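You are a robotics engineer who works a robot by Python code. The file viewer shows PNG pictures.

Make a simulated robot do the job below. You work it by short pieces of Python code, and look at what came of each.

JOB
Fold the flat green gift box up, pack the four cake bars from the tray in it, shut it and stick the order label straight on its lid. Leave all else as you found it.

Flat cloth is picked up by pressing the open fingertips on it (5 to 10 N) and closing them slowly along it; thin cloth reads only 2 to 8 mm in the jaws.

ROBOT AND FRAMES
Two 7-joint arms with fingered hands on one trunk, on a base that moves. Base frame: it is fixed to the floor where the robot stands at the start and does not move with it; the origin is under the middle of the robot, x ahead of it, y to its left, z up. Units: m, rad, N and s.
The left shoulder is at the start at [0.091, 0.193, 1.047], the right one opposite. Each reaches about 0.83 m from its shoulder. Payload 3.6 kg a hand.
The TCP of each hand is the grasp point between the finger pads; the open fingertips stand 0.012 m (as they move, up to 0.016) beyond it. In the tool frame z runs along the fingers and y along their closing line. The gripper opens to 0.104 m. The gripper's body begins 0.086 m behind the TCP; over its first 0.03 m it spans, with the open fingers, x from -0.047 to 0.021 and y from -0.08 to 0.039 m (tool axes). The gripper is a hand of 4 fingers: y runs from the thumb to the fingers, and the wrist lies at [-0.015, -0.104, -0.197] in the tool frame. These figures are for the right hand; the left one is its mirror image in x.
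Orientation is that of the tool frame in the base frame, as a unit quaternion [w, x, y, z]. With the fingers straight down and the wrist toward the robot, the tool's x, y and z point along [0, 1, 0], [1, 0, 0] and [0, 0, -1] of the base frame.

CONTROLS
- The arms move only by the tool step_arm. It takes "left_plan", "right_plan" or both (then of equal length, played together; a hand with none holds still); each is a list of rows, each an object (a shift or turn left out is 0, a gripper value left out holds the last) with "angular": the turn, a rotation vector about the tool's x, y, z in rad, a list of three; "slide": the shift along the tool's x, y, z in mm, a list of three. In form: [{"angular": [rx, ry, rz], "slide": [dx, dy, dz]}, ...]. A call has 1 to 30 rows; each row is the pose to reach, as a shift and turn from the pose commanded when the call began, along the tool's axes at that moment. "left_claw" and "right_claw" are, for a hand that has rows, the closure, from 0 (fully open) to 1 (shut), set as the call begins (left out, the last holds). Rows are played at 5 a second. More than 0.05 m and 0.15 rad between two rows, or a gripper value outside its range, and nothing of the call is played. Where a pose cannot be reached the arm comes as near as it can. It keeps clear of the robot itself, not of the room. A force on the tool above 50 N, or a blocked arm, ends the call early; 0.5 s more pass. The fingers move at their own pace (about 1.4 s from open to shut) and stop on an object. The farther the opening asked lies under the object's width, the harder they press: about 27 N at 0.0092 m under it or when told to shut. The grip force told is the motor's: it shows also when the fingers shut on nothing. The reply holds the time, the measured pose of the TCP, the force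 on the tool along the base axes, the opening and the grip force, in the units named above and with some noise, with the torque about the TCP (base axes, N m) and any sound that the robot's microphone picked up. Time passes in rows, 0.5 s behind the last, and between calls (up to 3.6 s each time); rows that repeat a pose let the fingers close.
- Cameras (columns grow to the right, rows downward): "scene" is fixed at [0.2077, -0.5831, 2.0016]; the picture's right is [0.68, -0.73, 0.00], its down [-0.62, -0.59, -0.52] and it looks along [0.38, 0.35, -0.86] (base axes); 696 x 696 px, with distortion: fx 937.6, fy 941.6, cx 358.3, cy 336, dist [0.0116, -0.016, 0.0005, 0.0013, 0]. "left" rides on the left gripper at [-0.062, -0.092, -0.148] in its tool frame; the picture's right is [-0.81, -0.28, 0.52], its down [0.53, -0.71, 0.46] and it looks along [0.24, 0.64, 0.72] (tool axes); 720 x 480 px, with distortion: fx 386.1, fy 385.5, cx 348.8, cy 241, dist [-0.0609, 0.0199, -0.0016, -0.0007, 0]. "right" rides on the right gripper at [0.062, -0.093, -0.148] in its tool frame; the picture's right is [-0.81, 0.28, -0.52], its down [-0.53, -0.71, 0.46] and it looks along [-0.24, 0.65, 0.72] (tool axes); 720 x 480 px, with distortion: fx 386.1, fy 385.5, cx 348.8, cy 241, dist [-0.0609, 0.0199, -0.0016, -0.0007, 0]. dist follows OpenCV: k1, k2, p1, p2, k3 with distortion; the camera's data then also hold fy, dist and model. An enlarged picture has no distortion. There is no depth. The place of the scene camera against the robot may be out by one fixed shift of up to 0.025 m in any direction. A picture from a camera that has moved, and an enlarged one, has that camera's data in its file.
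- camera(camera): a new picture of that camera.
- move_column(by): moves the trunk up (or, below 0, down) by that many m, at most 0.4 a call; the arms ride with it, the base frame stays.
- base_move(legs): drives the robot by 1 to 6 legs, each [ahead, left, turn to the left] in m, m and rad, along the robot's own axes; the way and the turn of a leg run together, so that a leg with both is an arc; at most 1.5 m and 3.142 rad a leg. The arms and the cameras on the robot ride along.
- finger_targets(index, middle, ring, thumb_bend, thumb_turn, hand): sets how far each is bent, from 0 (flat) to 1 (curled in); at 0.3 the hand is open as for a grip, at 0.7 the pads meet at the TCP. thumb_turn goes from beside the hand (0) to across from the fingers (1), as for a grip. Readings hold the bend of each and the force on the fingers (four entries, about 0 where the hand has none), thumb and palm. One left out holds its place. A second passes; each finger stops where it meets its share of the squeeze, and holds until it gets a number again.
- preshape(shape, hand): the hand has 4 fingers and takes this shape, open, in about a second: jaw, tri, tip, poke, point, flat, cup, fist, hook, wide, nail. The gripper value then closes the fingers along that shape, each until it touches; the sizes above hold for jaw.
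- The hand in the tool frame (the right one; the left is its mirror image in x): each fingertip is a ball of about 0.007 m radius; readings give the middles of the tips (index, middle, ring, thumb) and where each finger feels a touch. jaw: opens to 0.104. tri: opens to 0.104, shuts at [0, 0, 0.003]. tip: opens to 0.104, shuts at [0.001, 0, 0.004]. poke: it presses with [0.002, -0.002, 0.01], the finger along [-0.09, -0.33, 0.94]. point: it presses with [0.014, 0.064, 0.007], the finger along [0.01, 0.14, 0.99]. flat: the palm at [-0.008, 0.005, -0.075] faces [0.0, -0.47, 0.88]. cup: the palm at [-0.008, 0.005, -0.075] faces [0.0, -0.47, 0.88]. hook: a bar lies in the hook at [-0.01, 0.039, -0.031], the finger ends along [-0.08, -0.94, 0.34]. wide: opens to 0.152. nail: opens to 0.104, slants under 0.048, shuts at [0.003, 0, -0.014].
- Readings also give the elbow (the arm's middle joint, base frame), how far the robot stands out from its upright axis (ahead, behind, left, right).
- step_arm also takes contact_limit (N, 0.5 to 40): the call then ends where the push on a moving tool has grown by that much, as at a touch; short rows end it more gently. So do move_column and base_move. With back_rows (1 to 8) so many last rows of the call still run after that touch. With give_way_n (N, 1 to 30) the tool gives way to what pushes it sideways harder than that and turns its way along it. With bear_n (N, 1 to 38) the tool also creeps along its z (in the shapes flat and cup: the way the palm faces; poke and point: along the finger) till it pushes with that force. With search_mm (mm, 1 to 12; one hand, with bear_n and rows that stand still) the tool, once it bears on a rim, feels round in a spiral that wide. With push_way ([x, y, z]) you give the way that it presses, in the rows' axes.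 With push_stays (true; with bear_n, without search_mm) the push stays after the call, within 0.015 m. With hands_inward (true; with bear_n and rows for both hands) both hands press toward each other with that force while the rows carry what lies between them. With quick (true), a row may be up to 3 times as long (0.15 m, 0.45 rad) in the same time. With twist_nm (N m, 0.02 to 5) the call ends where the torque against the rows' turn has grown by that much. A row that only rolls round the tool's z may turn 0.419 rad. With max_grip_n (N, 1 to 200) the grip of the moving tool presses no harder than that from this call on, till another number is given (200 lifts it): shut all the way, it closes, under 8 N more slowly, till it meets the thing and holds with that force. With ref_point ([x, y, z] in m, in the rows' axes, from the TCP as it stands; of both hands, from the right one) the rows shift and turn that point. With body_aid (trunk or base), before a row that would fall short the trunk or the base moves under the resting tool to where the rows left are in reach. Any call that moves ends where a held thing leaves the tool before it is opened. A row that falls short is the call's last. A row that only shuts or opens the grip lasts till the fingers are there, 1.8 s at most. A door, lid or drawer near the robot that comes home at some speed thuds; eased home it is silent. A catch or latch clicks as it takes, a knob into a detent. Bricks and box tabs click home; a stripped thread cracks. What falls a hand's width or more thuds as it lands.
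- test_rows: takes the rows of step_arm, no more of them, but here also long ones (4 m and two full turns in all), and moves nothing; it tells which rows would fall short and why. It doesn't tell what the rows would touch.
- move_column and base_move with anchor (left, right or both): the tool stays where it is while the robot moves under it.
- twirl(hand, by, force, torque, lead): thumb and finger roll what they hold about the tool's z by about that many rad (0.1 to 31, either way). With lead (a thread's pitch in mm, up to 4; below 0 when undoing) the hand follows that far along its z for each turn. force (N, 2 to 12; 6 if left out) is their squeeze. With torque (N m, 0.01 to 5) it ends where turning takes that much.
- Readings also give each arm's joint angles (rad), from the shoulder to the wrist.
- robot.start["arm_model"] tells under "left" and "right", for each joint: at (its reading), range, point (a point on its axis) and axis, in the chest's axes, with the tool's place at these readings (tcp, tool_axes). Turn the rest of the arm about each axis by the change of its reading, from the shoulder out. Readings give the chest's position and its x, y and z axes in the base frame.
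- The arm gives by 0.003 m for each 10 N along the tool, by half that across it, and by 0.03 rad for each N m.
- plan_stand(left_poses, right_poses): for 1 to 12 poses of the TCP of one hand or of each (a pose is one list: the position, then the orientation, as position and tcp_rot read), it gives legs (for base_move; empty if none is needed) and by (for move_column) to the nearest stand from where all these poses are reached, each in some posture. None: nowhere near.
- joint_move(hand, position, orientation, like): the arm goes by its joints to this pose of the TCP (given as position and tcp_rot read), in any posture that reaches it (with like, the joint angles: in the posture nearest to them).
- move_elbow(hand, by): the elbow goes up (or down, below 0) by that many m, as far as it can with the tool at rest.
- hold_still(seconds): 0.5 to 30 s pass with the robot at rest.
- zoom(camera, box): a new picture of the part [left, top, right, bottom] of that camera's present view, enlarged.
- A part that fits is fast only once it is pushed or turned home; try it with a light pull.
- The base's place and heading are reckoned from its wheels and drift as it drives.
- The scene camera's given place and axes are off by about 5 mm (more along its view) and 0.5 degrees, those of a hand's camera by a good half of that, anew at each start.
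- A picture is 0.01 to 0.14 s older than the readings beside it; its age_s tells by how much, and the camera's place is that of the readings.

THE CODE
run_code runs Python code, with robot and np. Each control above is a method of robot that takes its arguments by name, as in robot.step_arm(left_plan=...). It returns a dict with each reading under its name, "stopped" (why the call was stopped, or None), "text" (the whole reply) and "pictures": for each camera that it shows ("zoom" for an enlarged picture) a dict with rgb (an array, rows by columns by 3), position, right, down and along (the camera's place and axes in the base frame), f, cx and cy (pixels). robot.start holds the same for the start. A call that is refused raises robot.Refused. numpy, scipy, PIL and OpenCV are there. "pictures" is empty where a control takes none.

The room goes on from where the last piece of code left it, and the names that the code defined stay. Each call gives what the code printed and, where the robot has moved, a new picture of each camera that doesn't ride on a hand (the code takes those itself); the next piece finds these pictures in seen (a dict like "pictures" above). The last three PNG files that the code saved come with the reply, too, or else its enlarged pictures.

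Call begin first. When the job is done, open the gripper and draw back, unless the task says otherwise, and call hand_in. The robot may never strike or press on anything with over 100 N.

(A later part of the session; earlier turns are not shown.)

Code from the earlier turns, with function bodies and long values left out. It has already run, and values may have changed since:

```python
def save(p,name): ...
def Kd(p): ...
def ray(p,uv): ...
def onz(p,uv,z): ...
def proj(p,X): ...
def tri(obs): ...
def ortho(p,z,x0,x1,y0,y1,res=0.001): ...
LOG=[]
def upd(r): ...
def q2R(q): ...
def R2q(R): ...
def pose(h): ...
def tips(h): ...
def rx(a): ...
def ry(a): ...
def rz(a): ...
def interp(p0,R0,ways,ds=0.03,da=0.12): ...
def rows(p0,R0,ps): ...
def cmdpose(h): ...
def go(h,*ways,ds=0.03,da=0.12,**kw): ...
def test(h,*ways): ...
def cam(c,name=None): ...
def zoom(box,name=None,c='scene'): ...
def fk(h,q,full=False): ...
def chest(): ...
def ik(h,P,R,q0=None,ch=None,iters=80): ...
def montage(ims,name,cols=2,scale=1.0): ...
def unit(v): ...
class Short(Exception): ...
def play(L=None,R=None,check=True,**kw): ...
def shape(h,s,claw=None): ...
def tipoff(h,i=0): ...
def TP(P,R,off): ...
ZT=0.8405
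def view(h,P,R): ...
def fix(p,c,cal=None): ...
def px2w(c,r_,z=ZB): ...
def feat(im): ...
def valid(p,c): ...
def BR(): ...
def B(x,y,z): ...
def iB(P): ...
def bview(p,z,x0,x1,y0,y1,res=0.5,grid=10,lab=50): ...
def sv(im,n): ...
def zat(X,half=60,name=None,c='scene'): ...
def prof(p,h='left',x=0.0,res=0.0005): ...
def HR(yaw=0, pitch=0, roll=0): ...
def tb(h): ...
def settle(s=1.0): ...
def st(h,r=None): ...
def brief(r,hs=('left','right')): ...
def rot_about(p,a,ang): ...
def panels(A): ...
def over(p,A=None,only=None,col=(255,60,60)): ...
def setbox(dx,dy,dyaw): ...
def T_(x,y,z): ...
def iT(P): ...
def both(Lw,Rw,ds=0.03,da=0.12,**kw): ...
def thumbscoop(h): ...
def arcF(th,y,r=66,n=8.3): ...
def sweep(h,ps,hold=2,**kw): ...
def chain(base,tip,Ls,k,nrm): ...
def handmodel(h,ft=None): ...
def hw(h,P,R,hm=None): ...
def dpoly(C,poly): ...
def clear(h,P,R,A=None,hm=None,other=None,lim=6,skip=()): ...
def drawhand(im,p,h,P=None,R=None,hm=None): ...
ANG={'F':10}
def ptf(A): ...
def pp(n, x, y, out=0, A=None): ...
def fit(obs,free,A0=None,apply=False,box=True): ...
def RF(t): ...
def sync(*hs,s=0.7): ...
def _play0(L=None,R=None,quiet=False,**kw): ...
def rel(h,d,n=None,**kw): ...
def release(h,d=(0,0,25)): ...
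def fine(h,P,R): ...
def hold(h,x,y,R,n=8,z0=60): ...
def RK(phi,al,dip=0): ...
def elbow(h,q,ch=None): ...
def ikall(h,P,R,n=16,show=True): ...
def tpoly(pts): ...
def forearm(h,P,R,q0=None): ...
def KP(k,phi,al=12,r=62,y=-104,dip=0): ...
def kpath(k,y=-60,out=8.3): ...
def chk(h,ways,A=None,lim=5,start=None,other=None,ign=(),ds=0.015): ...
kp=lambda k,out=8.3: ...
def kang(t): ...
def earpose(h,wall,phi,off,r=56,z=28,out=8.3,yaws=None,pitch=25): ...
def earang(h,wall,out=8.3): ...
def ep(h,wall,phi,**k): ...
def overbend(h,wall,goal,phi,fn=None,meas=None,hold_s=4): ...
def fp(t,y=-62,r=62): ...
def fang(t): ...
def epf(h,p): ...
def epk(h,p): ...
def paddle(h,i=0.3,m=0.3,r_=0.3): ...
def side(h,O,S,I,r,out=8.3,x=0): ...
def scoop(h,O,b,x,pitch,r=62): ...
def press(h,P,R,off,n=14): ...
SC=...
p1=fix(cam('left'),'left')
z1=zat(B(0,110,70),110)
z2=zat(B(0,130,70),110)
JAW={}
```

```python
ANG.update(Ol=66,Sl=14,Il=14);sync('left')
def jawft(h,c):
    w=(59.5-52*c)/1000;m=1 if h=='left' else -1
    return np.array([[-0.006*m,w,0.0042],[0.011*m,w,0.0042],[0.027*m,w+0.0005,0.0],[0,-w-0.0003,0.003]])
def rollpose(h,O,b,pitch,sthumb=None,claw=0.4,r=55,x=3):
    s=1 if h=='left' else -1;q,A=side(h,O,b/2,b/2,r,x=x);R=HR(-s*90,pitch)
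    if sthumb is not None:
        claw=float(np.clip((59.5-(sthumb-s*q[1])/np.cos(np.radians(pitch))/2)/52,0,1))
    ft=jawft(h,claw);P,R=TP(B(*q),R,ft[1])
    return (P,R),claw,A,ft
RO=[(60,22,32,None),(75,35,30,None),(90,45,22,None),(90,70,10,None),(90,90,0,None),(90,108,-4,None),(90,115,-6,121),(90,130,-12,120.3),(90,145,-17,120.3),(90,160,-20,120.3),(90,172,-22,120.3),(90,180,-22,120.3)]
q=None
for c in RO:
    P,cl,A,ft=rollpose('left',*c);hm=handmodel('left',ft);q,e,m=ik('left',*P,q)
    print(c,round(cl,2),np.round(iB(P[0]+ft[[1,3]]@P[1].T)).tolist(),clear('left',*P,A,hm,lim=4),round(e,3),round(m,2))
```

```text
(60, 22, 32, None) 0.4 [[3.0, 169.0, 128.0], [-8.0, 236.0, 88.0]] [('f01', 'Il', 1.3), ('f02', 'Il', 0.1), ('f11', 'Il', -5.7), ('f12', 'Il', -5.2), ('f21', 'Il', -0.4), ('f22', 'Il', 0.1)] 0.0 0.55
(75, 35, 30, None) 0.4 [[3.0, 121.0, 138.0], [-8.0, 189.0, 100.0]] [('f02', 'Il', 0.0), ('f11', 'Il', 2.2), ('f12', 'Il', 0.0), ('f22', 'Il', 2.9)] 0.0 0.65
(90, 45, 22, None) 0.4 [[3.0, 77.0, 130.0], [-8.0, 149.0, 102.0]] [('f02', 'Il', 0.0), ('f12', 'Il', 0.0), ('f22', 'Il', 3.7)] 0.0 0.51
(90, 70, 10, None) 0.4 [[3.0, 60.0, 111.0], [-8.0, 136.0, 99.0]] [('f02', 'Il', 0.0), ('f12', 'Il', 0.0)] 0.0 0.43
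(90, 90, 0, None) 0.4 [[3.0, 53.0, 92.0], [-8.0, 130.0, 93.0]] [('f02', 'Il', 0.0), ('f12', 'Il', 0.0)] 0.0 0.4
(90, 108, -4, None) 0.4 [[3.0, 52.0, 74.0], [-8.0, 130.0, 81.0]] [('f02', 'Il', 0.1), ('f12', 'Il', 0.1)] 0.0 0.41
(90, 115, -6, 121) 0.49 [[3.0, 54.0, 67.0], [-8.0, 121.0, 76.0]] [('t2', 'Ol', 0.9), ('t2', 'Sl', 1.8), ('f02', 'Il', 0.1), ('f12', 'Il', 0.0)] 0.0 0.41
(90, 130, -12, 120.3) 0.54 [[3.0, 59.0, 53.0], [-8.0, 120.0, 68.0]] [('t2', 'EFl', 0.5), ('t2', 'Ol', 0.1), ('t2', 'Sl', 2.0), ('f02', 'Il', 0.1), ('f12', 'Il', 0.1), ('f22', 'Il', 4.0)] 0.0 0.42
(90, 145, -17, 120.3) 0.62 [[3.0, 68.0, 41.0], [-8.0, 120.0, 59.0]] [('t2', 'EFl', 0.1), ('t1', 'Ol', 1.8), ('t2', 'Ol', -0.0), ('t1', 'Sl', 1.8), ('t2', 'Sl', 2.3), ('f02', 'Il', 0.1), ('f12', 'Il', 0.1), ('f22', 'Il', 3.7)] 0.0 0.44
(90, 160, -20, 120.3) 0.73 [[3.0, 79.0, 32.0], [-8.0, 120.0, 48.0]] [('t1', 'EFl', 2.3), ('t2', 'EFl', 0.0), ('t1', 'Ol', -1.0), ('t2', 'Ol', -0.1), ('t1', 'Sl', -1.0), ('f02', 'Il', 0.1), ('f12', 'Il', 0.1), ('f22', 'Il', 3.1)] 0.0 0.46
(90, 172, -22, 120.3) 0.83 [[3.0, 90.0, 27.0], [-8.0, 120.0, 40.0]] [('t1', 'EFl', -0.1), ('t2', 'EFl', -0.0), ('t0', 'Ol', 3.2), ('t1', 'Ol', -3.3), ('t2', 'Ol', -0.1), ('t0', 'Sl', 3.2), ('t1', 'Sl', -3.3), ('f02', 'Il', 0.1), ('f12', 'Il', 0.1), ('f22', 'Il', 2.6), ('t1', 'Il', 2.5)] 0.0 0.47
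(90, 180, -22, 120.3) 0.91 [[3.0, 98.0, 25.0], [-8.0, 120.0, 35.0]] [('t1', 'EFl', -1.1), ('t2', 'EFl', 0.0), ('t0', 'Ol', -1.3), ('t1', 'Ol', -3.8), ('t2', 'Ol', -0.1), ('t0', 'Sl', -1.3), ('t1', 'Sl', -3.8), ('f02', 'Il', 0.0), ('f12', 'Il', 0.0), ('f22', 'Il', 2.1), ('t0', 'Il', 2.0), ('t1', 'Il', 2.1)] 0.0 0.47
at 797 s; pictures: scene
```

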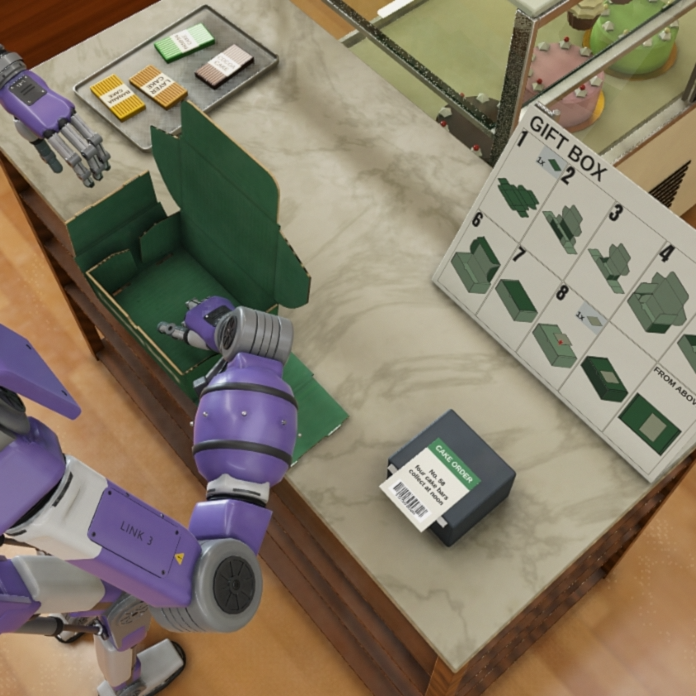

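```python
RO=[(58,20,32,None),(75,35,30,None),(90,45,22,None),(90,70,10,None),(90,90,0,None),(90,108,-4,None),(90,115,-6,121),(90,130,-9,120.3),(90,145,-12,120.3),(90,158,-13,120.3),(90,168,-14,120.3),(90,178,-14,120.3)]
P0=rollpose('left',*RO[0])[0];chk('left',[P0],lim=5)
go('left',P0,ds=0.015,left_claw=0.4,quiet=True);fine('left',*P0)
go('left',*[rollpose('left',*c)[0] for c in RO[1:5]],ds=0.007,da=0.06)
z1=zat(B(0,90,70),100)
go('left',rollpose('left',*RO[5])[0],ds=0.004,da=0.06)
z2=zat(B(0,90,70),100);montage([over(z1,rollpose('left',*RO[4])[2]),over(z2,rollpose('left',*RO[5])[2])],'m.png')
p1=fix(cam('left'),'left');sv(over(p1,rollpose('left',*RO[5])[2]),'b.png')
```

```text
chk left 3 rows: clear
left tcp [-7.7 89.8 97. ] tips [[-13.7, 50.5, 93.4], [2.7, 51.6, 92.9], [19.0, 50.8, 97.5], [-8.2, 128.9, 94.0]] touch [[-18.0, 48.0, 85.7], [1.7, 53.4, 85.9], None, None] F [ 0.4 -0.8  1. ] ff [0.4, 1.5, 0.0, 0.0, 0.0, 0.0]
   t 804.2 stopped: None {'right_still pressing with': 16}
left tcp [-10.5  89.3  80.2] tips [[-16.5, 52.0, 73.2], [-0.4, 51.3, 74.4], [16.2, 50.5, 78.2], [-11.1, 128.6, 79.9]] touch [None, [-0.2, 52.3, 65.5], None, None] F [-0.2  0.7  3.4] ff [0.0, 2.6, 0.0, 0.0, 0.0, 0.1]
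   t 805.5 stopped: None {'right_still pressing with': 16}
at 806 s; pictures: scene, m.png, b.png
```

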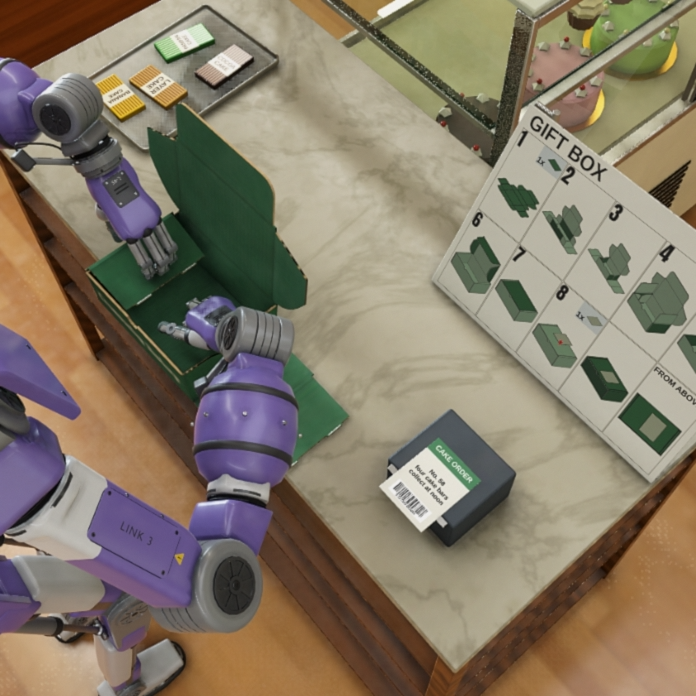

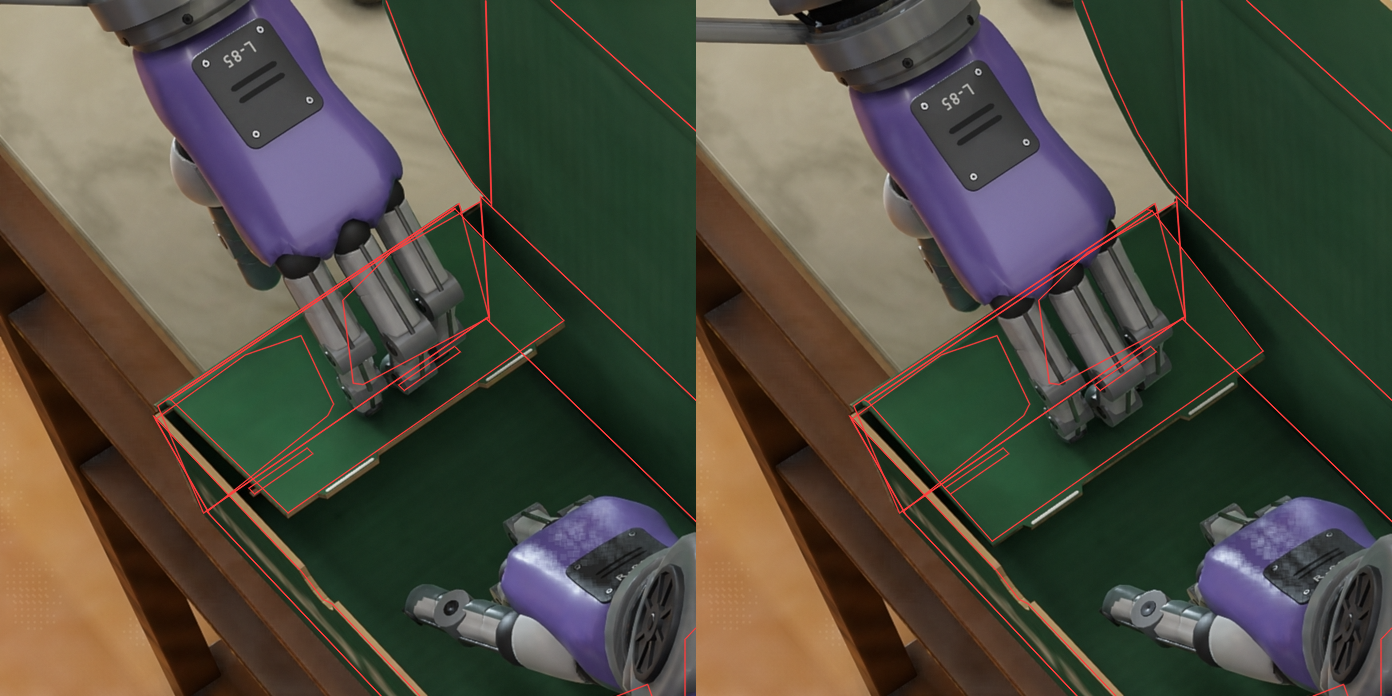

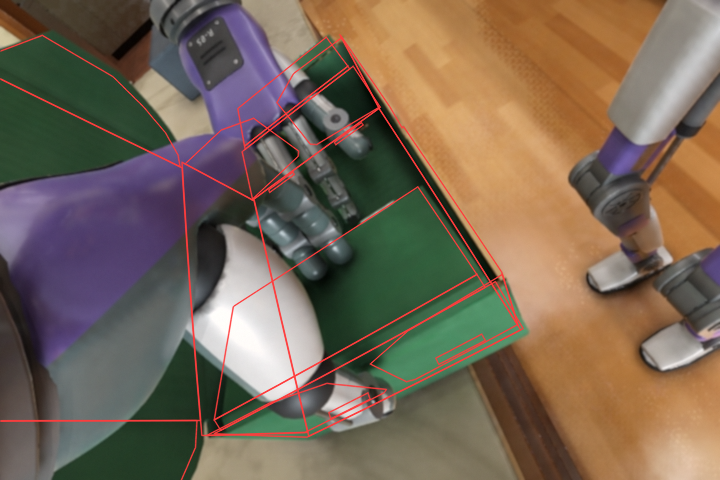

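```python
for c in RO[6:10]:
    P,cl,A,ft=rollpose('left',*c)
    r=go('left',P,P,ds=0.004,da=0.04,left_claw=cl,max_grip_n=14)
    if r['stopped']: break
z1=zat(B(0,90,50),100);sv(over(z1,A),'a.png');sv(np.asarray(z1['rgb']).astype('uint8'),'c.png')
p1=fix(cam('left'),'left');sv(over(p1,A),'b.png')
```

```text
left tcp [-8.6 87.7 74.3] tips [[-14.3, 60.2, 68.3], [2.0, 56.7, 68.1], [18.6, 60.0, 70.9], [-8.2, 119.9, 74.8]] touch [[-19.2, 60.4, 59.2], [2.9, 60.1, 60.6], None, [-9.2, 114.6, 75.2]] F [-0.7  4.1  3.2] ff [1.4, 0.9, 0.1, 0.0, 4.8, 0.1]
   t 806.6 stopped: None {'right_still pressing with': 16}
left tcp [-8.5 87.8 63.2] tips [[-14.8, 58.9, 55.3], [2.0, 58.8, 54.9], [18.4, 63.4, 59.6], [-8.2, 119.9, 65.3]] touch [None, [4.4, 61.2, 46.9], None, [-9.1, 114.9, 65.1]] F [-0.7  1.4  2.7] ff [0.0, 1.9, 0.1, 0.1, 1.9, 0.0]
   t 808.1 stopped: None {'right_still pressing with': 16}
left tcp [-9.  94.1 50.6] tips [[-15.5, 73.6, 42.9], [1.8, 71.3, 42.5], [18.5, 74.8, 46.6], [-8.7, 121.2, 52.8]] touch [[-15.4, 78.0, 39.0], [5.6, 75.2, 35.4], None, [-9.2, 115.1, 52.9]] F [0.7 2.6 4.6] ff [1.4, 0.8, 0.1, 0.1, 4.4, 0.1]
   t 809.6 stopped: None {'right_still pressing with': 16}
left tcp [-10.4  97.4  42.4] tips [[-16.7, 80.2, 34.8], [0.7, 78.2, 35.1], [16.9, 80.4, 38.7], [-10.3, 120.7, 44.7]] touch [[-16.8, 86.7, 34.2], None, None, [-11.2, 113.5, 45.4]] F [-0.6  3.7  8.3] ff [3.3, 0.0, 0.2, 0.1, 5.7, 0.0]
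   t 811.0 stopped: None {'right_still pressing with': 16}
at 811 s; pictures: scene, a.png, c.png, b.png
```

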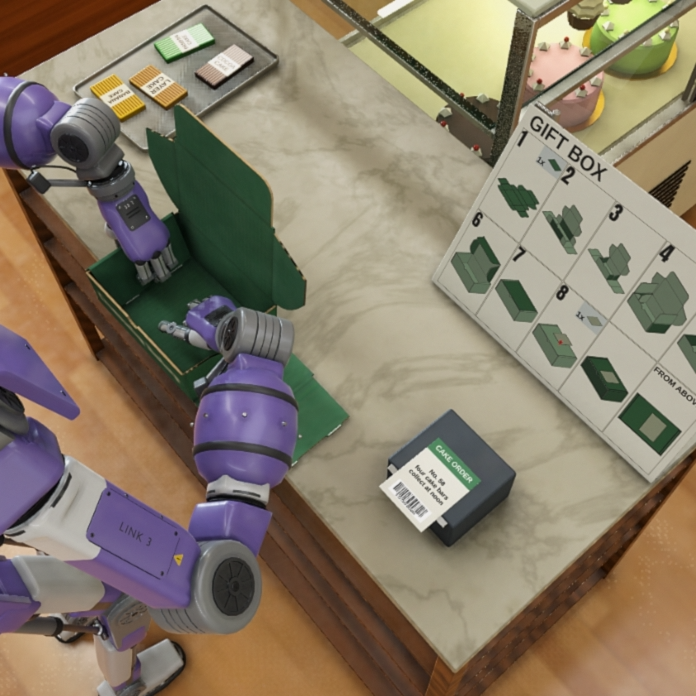

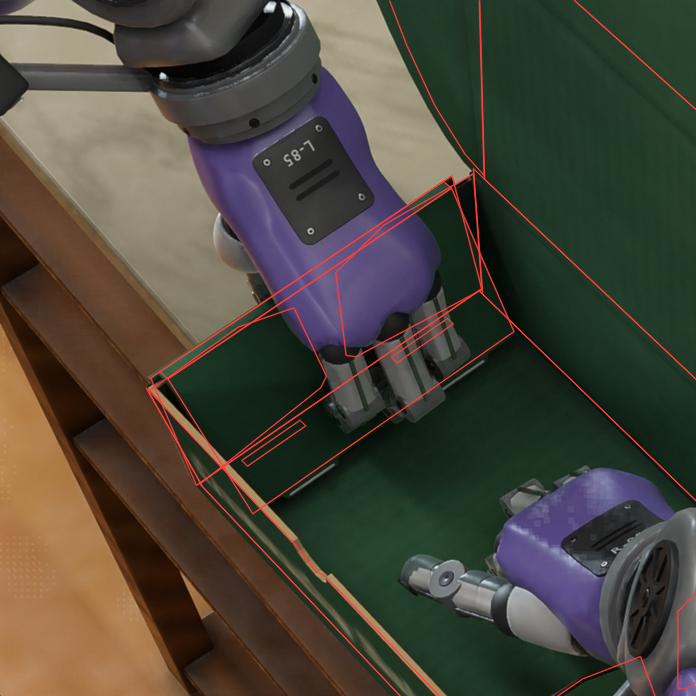

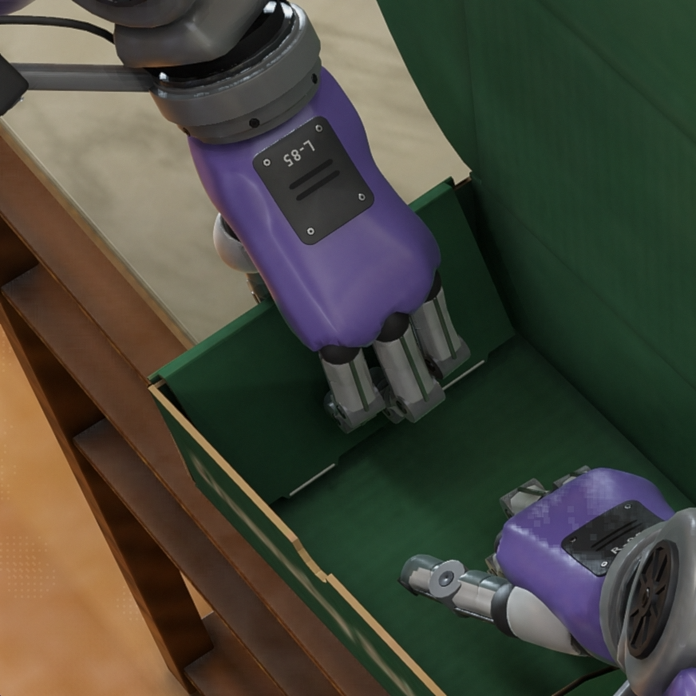

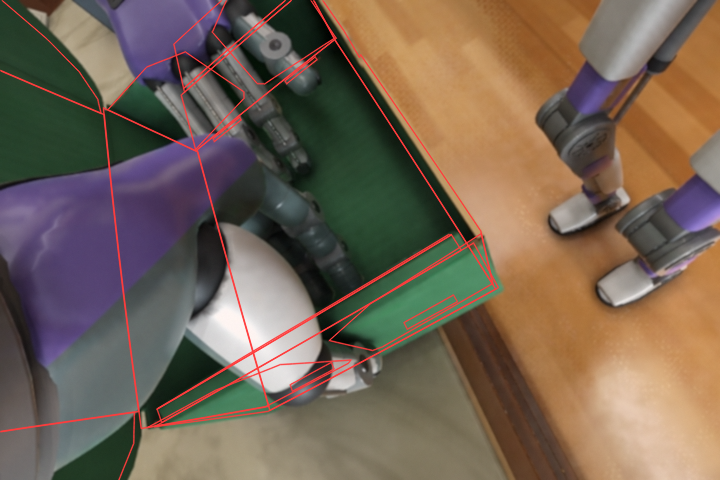

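```python
for c in ((90,168,-12,120.3,0.4,49),(90,178,-10,120.3,0.4,48)):
    P,cl,A,ft=rollpose('left',*c)
    r=go('left',P,P,P,ds=0.003,da=0.04,left_claw=cl,max_grip_n=14);print(cl,r['left_opening'],r['left_gripper_force'])
    if r['stopped']: break
print(r['text'][-600:])
z1=zat(B(0,90,40),80);sv(over(z1,A),'a.png');sv(np.asarray(z1['rgb']).astype('uint8'),'c.png')
```

```text
left tcp [ -7.5 102.3  43.1] tips [[-13.7, 86.9, 36.9], [2.7, 86.2, 36.8], [19.8, 87.9, 40.9], [-7.5, 119.5, 45.1]] touch [[-13.6, 92.1, 35.3], [3.9, 91.2, 31.9], [19.3, 92.8, 38.7], [-7.9, 114.6, 44.6]] F [-0.9  1.9  4.9] ff [4.9, 2.4, 1.0, 0.1, 10.9, 0.0]
   t 812.3 stopped: None {'right_still pressing with': 16}
0.8240275086931406 0.0229 12.9
left tcp [ -8.4 106.1  41.2] tips [[-14.7, 90.4, 35.7], [1.7, 89.7, 35.6], [18.8, 91.5, 39.6], [-7.8, 120.5, 41.3]] touch [[-15.2, 95.3, 35.0], [3.8, 95.5, 32.2], [19.8, 96.2, 37.6], [-9.0, 116.2, 41.9]] F [-0.7 -1.5  6.1] ff [6.1, 4.1, 1.3, 0.1, 9.7, 0.0]
   t 813.6 stopped: None {'right_still pressing with': 16}
0.9072731009927377 0.0218 13.4
ips: [[0.0058, 0.0575, 0.003], [-0.0115, 0.0591, 0.0039], [-0.0267, 0.0599, 0.0005], [0.0412, 0.0554, -0.0465]]
right_touch: [-, [-0.0078, 0.0631, 0.0112], -, -]
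right_joint angles: [0.599, 0.616, -0.702, 1.925, 1.159, -1.178, -0.801]
right_elbow: [0.3032, -0.2593, 1.0174]
left joints allow a turn about the tool's z of: [3.142, -2.443]
trunk travel left (down, up): [-0.49, 0.046]
robot x, y, heading: [0.2012, 0.1081, -0.103]
stands out: [0.409, 0.26, 0.496, 0.434]
chest position: [0.2204, 0.1074, 1.2715]
chest axes: [[0.95, -0.1021, -0.2951], [0.107, 0.9943, 0.0003], [0.2933, -0.0319, 0.9555]]
at 814 s; pictures: scene, a.png, c.png
```

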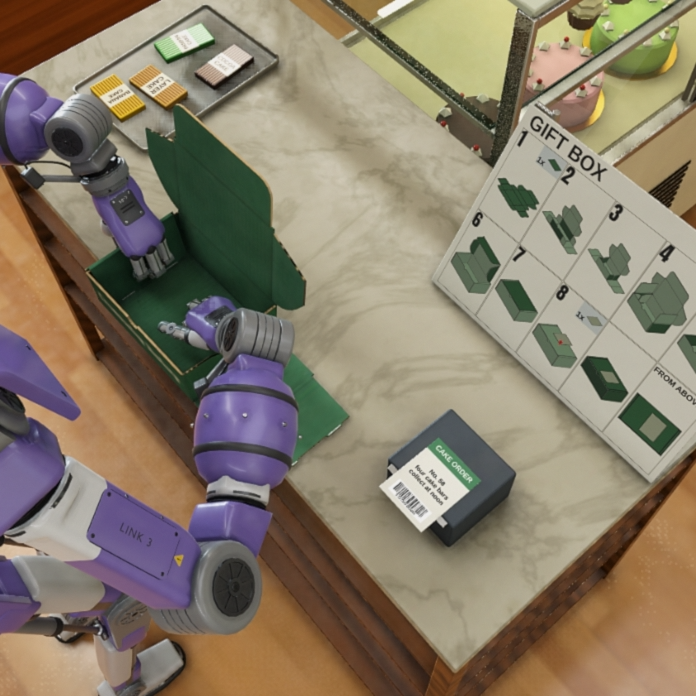

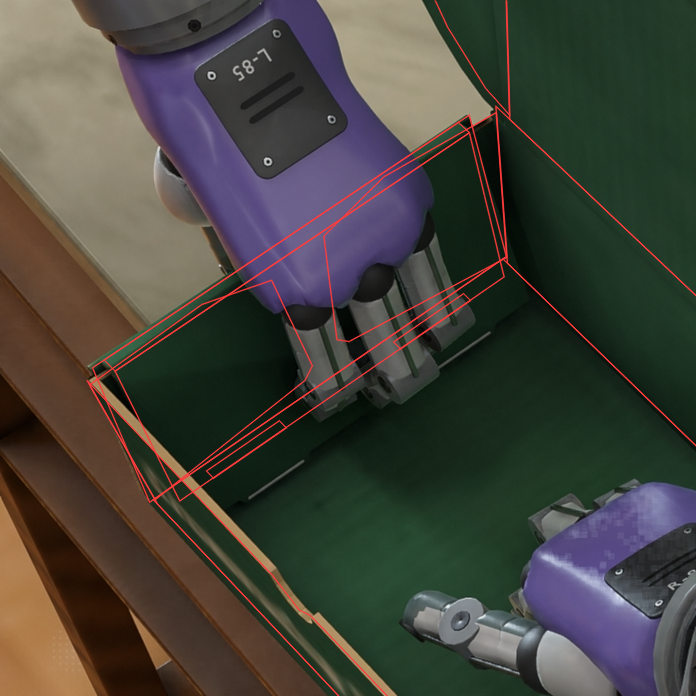

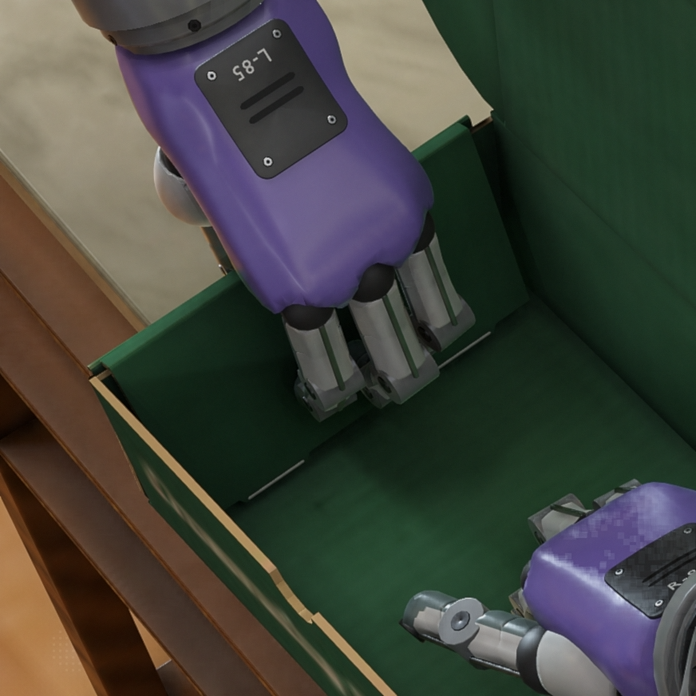

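```python
P,cl,A,ft=rollpose('left',90,178,-10,120.3,0.4,48)
Pn=(P[0]+[0,0,0.0015],P[1])
r=play(L=[Pn]*8,left_claw=0.95,max_grip_n=20,check=False);print(r['left_opening'],r['left_gripper_force']);print([l for l in r['text'].split('\n') if not l.startswith(('left_','right_'))])
z1=zat(B(0,90,40),80);sv(over(z1,A),'a.png');sv(np.asarray(z1['rgb']).astype('uint8'),'c.png')
```

```text
left tcp [ -8.4 106.4  41.3] tips [[-14.4, 92.6, 36.3], [3.0, 92.8, 36.3], [18.1, 92.3, 39.2], [-7.8, 120.8, 41.4]] touch [[-15.2, 97.3, 35.0], [2.8, 96.5, 32.3], [19.0, 97.9, 37.8], [-8.9, 116.5, 42.1]] F [-0.8 -1.6  2.7] ff [8.1, 4.7, 2.2, 0.0, 14.8, 0.0]
   t 815.7 stopped: None {'right_still pressing with': 16}
0.0188 20.3
['time: 815.7', "left joints allow a turn about the tool's z of: [3.142, -2.443]", 'trunk travel left (down, up): [-0.49, 0.046]', 'robot x, y, heading: [0.2013, 0.1081, -0.103]', 'stands out: [0.41, 0.26, 0.496, 0.434]', 'chest position: [0.2205, 0.1073, 1.2716]', 'chest axes: [[0.9501, -0.1022, -0.2948], [0.1071, 0.9942, 0.0004], [0.2931, -0.0319, 0.9556]]']
at 816 s; pictures: scene, a.png, c.png
```

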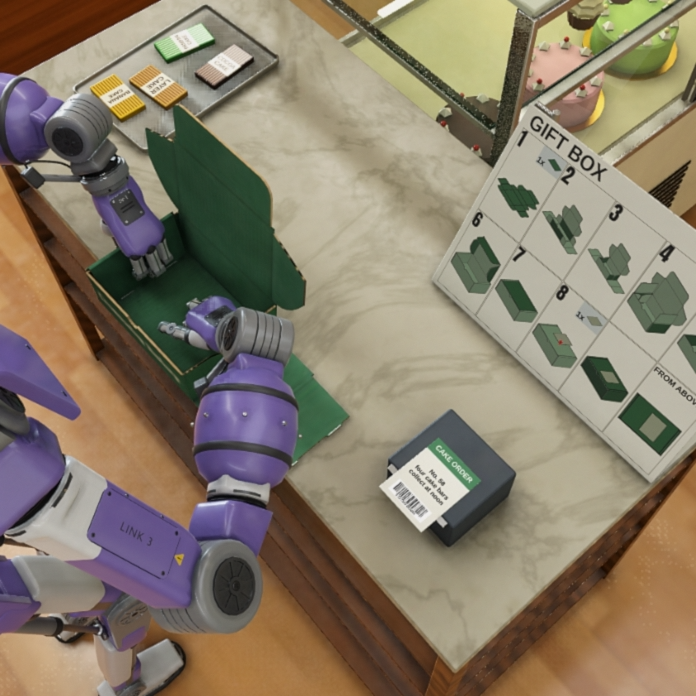

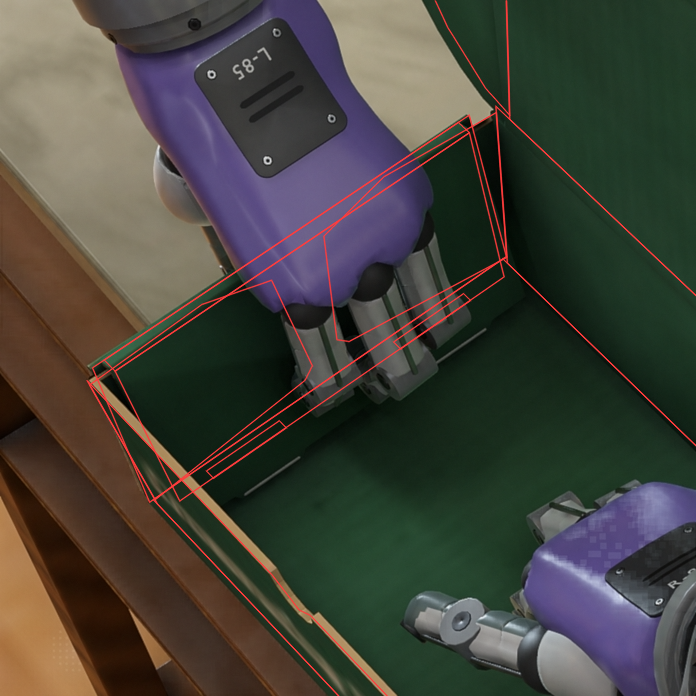

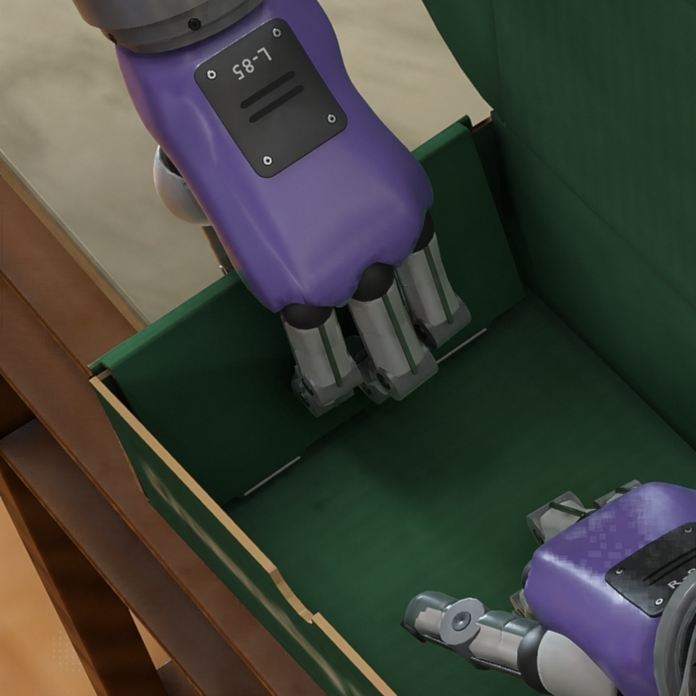

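```python
for zz_ in(2.5,4,6): print(zz_,[np.round(iB(onz(z1,u,ZT+zz_/1000)),1) for u in((245,495),(300,457),(438,360),(486,328))])
za=zat(B(-50,100,40),45);zb=zat(B(55,100,45),45)
def gam(p,g=0.55): return (255*(np.asarray(p['rgb'])/255.)**g).astype('uint8')
montage([gam(za),gam(zb)],'m.png')
p1=fix(cam('right'),'right');sv(gam(p1),'b.png')
p2=zat(B(-60,105,70),110,None,'left');sv(gam(p2),'c.png')
```

```text
2.5 [array([-50.2,  91.7,   2.5]), array([-27.6,  91.6,   2.5]), array([30.6, 92. ,  2.5]), array([50.8, 91.5,  2.5])]
4 [array([-50.5,  90.7,   4. ]), array([-28. ,  90.6,   4. ]), array([30.1, 90.9,  4. ]), array([50.3, 90.5,  4. ])]
6 [array([-51. ,  89.3,   6. ]), array([-28.5,  89.2,   6. ]), array([29.5, 89.6,  6. ]), array([49.7, 89.1,  6. ])]
at 816 s; pictures: m.png, b.png, c.png
```

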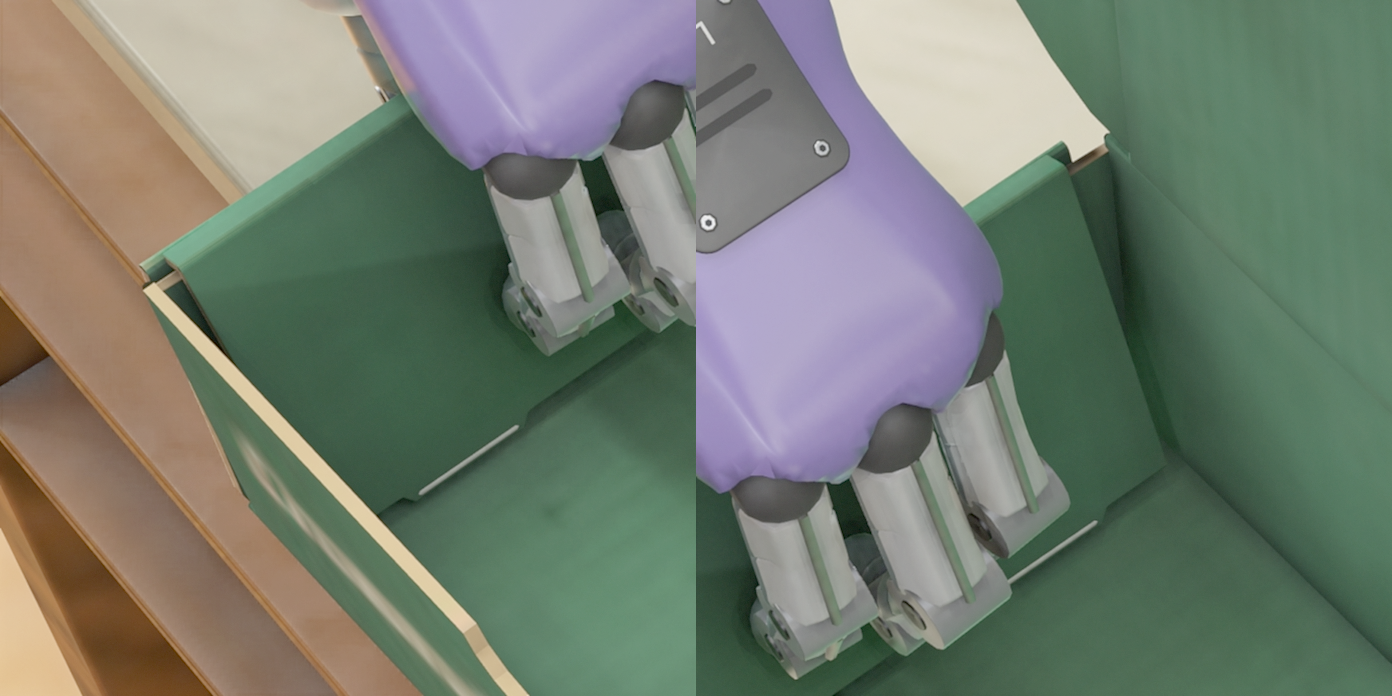

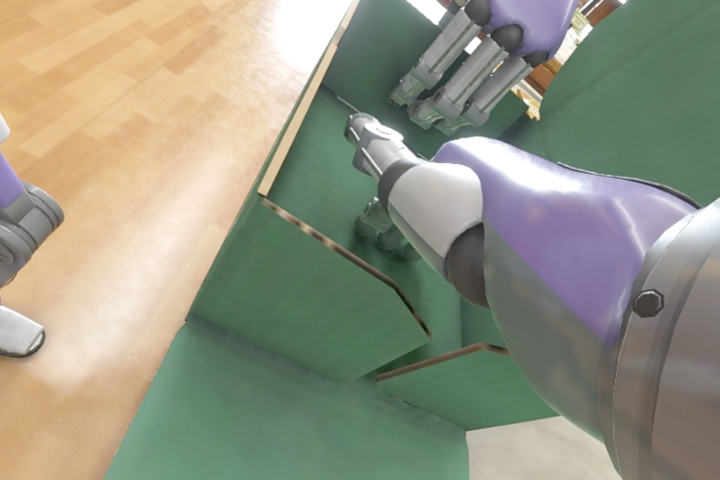

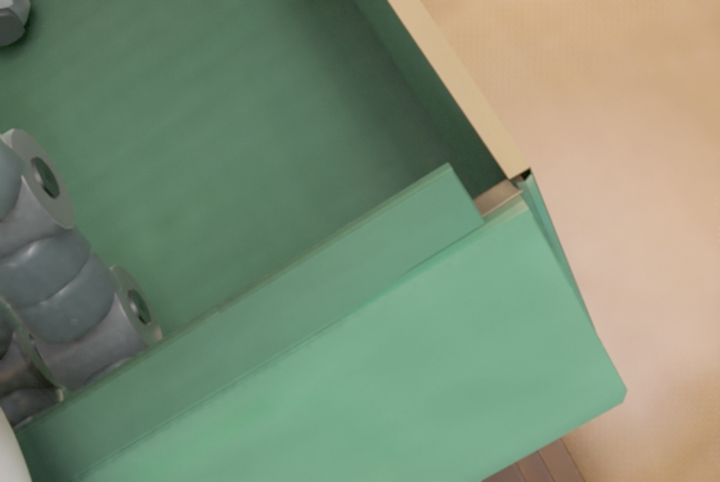

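```python
r=play(L=[Pn]*4,left_claw=0.72,check=False,quiet=True)
P2=(B(-8,103,27),HR(-90,-6))
print(clear('left',*P2,rollpose('left',90,168,-12)[2],handmodel('left',jawft('left',0.72)),lim=4))
go('left',P2,ds=0.004,da=0.03)
P3=(B(-8,107,28),HR(-90,-6))
r=play(L=interp(*P2,[P3],0.001)+[P3]*6,left_claw=0.95,max_grip_n=22,check=False);print(r['left_opening'],r['left_gripper_force']);print([l for l in r['text'].split('\n') if not l.startswith(('left_','right_'))][7:])
z1=zat(B(0,90,40),80);sv(gam(z1),'c.png')
```

```text
[('f02', 'Il', 3.3), ('f12', 'Il', 3.3)]
left tcp [ -8.2 102.6  27.5] tips [[-14.9, 83.5, 22.9], [2.7, 83.5, 21.6], [18.7, 83.4, 24.9], [-8.0, 123.1, 27.7]] touch [[-14.5, 90.2, 19.9], None, None, [-7.9, 115.7, 26.7]] F [-0.3 -0.7  0.7] ff [0.9, 0.0, 0.0, 0.0, 0.7, 0.0]
   t 819.1 stopped: None {'right_still pressing with': 16}
left tcp [ -7.1 105.5  27.2] tips [[-13.1, 98.1, 23.6], [3.8, 97.1, 22.9], [20.8, 95.6, 26.6], [-8.0, 116.1, 25.3]] touch [[-13.0, 102.4, 23.0], [3.5, 102.7, 24.3], [20.9, 102.8, 27.6], [-7.4, 111.3, 25.8]] F [-0.2  2.5 -0.2] ff [4.7, 3.4, 0.4, 0.1, 9.8, 0.1]
   t 821.9 stopped: None {'right_still pressing with': 16}
0.009 13.3
[]
at 822 s; pictures: scene, c.png
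```

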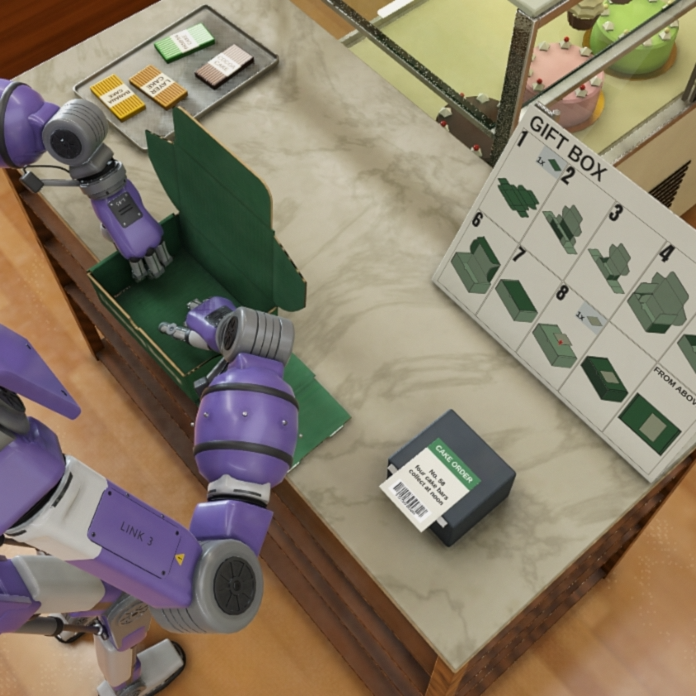

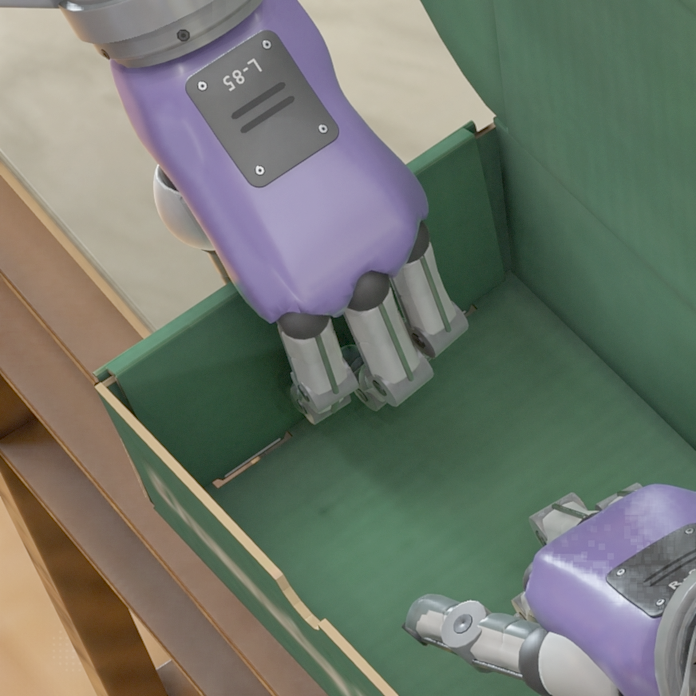

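```python
print([k for k in r if k not in robot.start])
print([l for t in LOG[-4:] for l in t.split('\n') if any(w in l.lower() for w in('click','sound','hear','micro'))])
r=play(L=[P3]*6,left_claw=0.65,check=False)
go('left',(B(-8,107,115),HR(-90,0)),(B(-20,190,140),HR(-80,10)),ds=0.012,quiet=True)
z1=zat(B(0,90,40),80);sv(gam(z1),'c.png');ANG.update(Ol=90,Sl=90,Il=90,EFl=90,EKl=90);sv(over(z1),'a.png')
p1=fix(cam('left'),'left');sv(gam(p1,0.7),'b.png')
```

```text
['left_mean force', 'left_touch', 'right_mean force', 'right_still pressing with', 'right_touch', "left joints allow a turn about the tool's z of"]
[]
left tcp [ -8.1 105.7  26. ] tips [[-14.4, 80.4, 18.8], [2.9, 81.3, 19.9], [19.4, 80.0, 23.3], [-7.8, 131.7, 25.9]] touch [None, [2.5, 86.7, 19.0], None, None] F [-0.  -0.3  0.3] ff [0.2, 0.6, 0.0, 0.0, 0.0, 0.1]
   t 824.6 stopped: None {'right_still pressing with': 16}
at 828 s; pictures: scene, c.png, a.png, b.png
```

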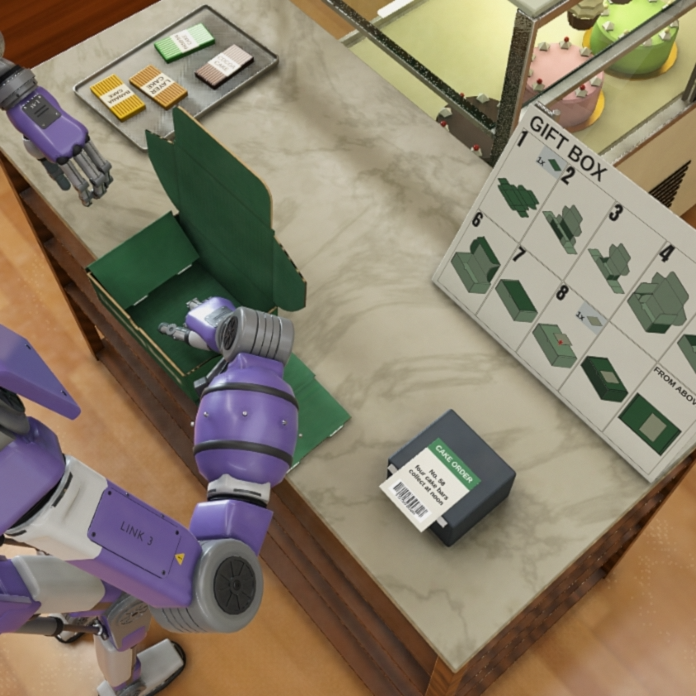

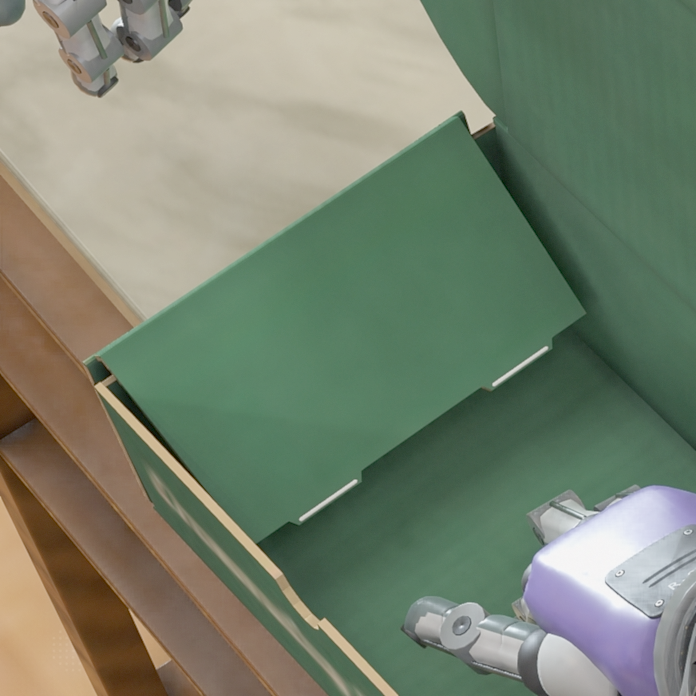

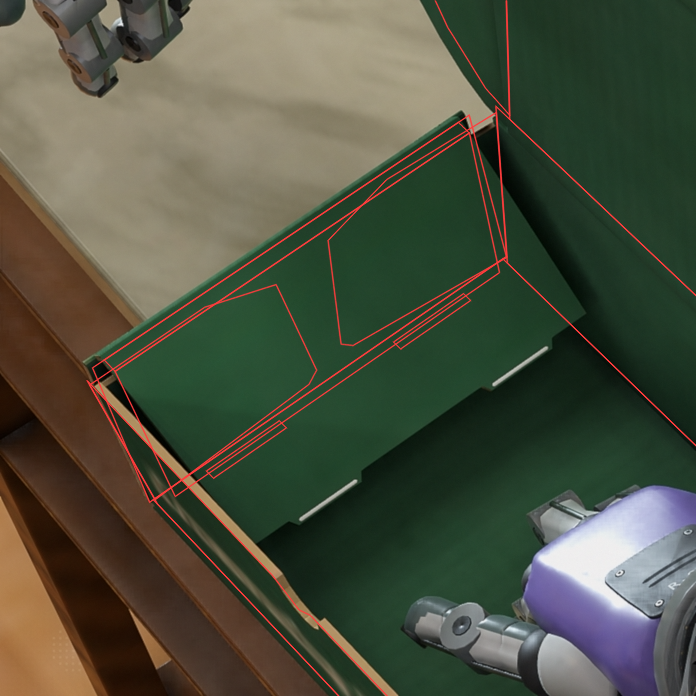

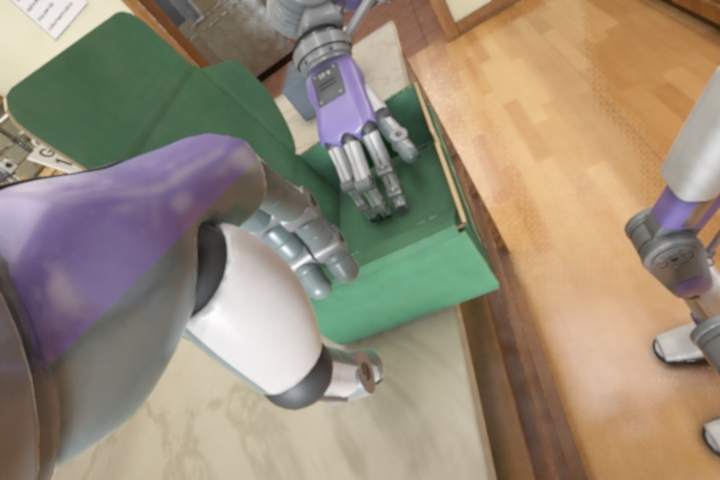

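```python
ANG.update(Ol=88,Sl=66,Il=72)
z2=zat(B(0,0,50),130);sv(over(dict(z2,rgb=gam(z2,0.7))),'a.png')
fit([(z1,(495,120),'K',152,109.5),(z1,(99,385),'F',-151.5,109.5),(z1,(86,362),'Ol',-75,190.5),(z1,(461,113),'Ol',75,190.5),(z1,(585,314),'Il',68,272),(z1,(152,504),'base',-75,112)],['K','F','Ol','Il']);
```

```text
box [-1.1 -3.9 -0.3] {'K': 84.7, 'F': 87.7, 'Ol': 84.6, 'Il': 65.7} res mm [-0.2 -0.4 -0.3 -0.5 -0.6 -0.1  0.5 -0.7  0.2  0.5  0.4  1. ]
at 828 s; pictures: a.png
```

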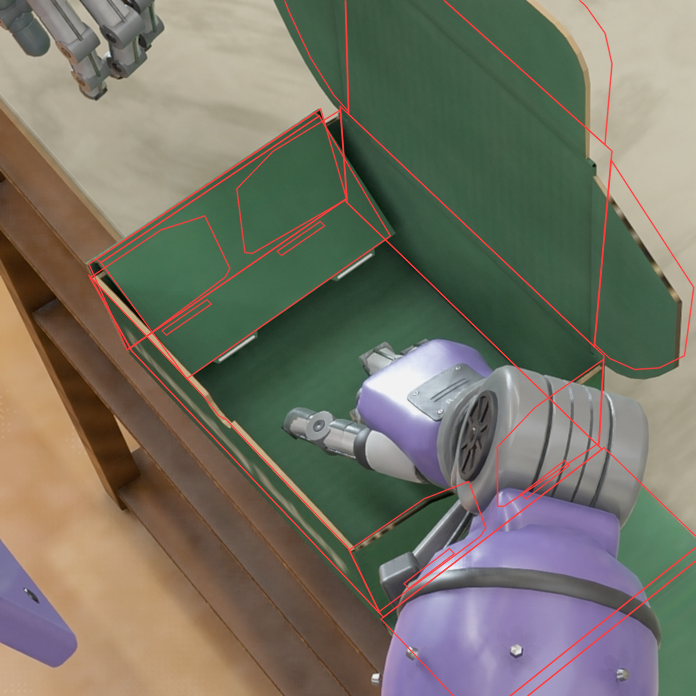

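```python
setbox(-1.1,-3.5,-0.3);ANG.update(K=85,F=87.5,Lid=-2,Ol=85,Sl=66,Il=66)
sync('left')
P,cl,A,ft=rollpose('left',90,108,-4,None,0.38,57)
w=[(P[0]+[0,0,0.04],P[1]),P];chk('left',w,lim=3)
go('left',*w,ds=0.012,left_claw=0.38,quiet=True);fine('left',*P)
RO2=[(90,125,-6,122,0.4,57),(90,140,-7,120.8,0.4,58),(90,154,-7,120.5,0.4,59),(90,166,-6,120.5,0.4,59)]
for c in RO2:
    P,cl,A,ft=rollpose('left',*c)
    r=go('left',P,P,ds=0.004,da=0.04,left_claw=cl,max_grip_n=22)
    if r['stopped']: break
P3=(B(-8,109,25),HR(-90,-5))
r=play(L=interp(*P,[P3],0.001)+[P3]*6,left_claw=0.96,max_grip_n=22,check=False);print(r['left_opening'],r['left_gripper_force'])
za=zat(B(-45,100,30),45);zb=zat(B(55,100,35),45);montage([gam(za),gam(zb)],'m.png')
```

```text
chk left 11 rows: t2-Sl -7@10, t2-Il -5@10, t2-Ol -5@10
left tcp [-7.4 87.9 62.6] tips [[-14.0, 55.3, 55.2], [3.5, 55.9, 55.8], [19.9, 54.0, 59.6], [-7.2, 125.7, 63.8]] touch [None, None, None, [-6.9, 118.7, 64.1]] F [0.  0.9 0. ] ff [0.0, 0.1, 0.0, 0.0, 1.0, 0.0]
   t 835.4 stopped: None {'right_still pressing with': 16}
left tcp [-7.6 91.7 50.3] tips [[-13.9, 66.9, 43.5], [3.1, 65.2, 44.0], [19.8, 68.4, 47.3], [-7.0, 121.9, 50.5]] touch [None, None, None, [-8.2, 116.2, 51.5]] F [-0.4  1.5  0.7] ff [0.0, 0.0, 0.0, 0.1, 2.1, 0.0]
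   t 836.9 stopped: None {'right_still pressing with': 16}
left tcp [-9.  94.9 37. ] tips [[-15.2, 74.8, 30.6], [2.2, 72.6, 31.0], [18.7, 75.8, 34.8], [-9.2, 122.2, 37.9]] touch [None, None, [19.6, 82.4, 31.3], [-9.2, 115.2, 37.9]] F [0.1 3.1 1.1] ff [0.0, 0.0, 0.3, 0.0, 2.3, 0.0]
   t 838.4 stopped: None {'right_still pressing with': 16}
left tcp [ -7.  102.1  32.3] tips [[-13.2, 90.5, 27.5], [4.1, 86.2, 28.3], [20.7, 88.3, 30.3], [-7.3, 120.2, 32.5]] touch [[-13.3, 95.6, 27.2], None, None, [-6.7, 115.1, 32.8]] F [-0.2  5.9  5.2] ff [0.7, 0.1, 0.1, 0.1, 7.0, 0.0]
   t 839.7 stopped: None {'right_still pressing with': 16}
  off left [ 1.3 -2.   4.2] ang 0.5
left tcp [ -6.7 107.   29.2] tips [[-13.0, 99.0, 26.7], [3.1, 98.9, 27.4], [20.2, 98.8, 29.9], [-7.1, 117.7, 28.4]] touch [[-12.3, 103.6, 27.4], [3.3, 103.4, 27.4], [20.3, 104.4, 28.4], [-6.5, 113.4, 30.5]] F [-2.   1.6 11.6] ff [9.0, 2.8, 2.6, 0.1, 15.9, 0.1]
   t 843.7 stopped: None {'right_still pressing with': 16}
0.0134 22.1
at 844 s; pictures: scene, m.png
```

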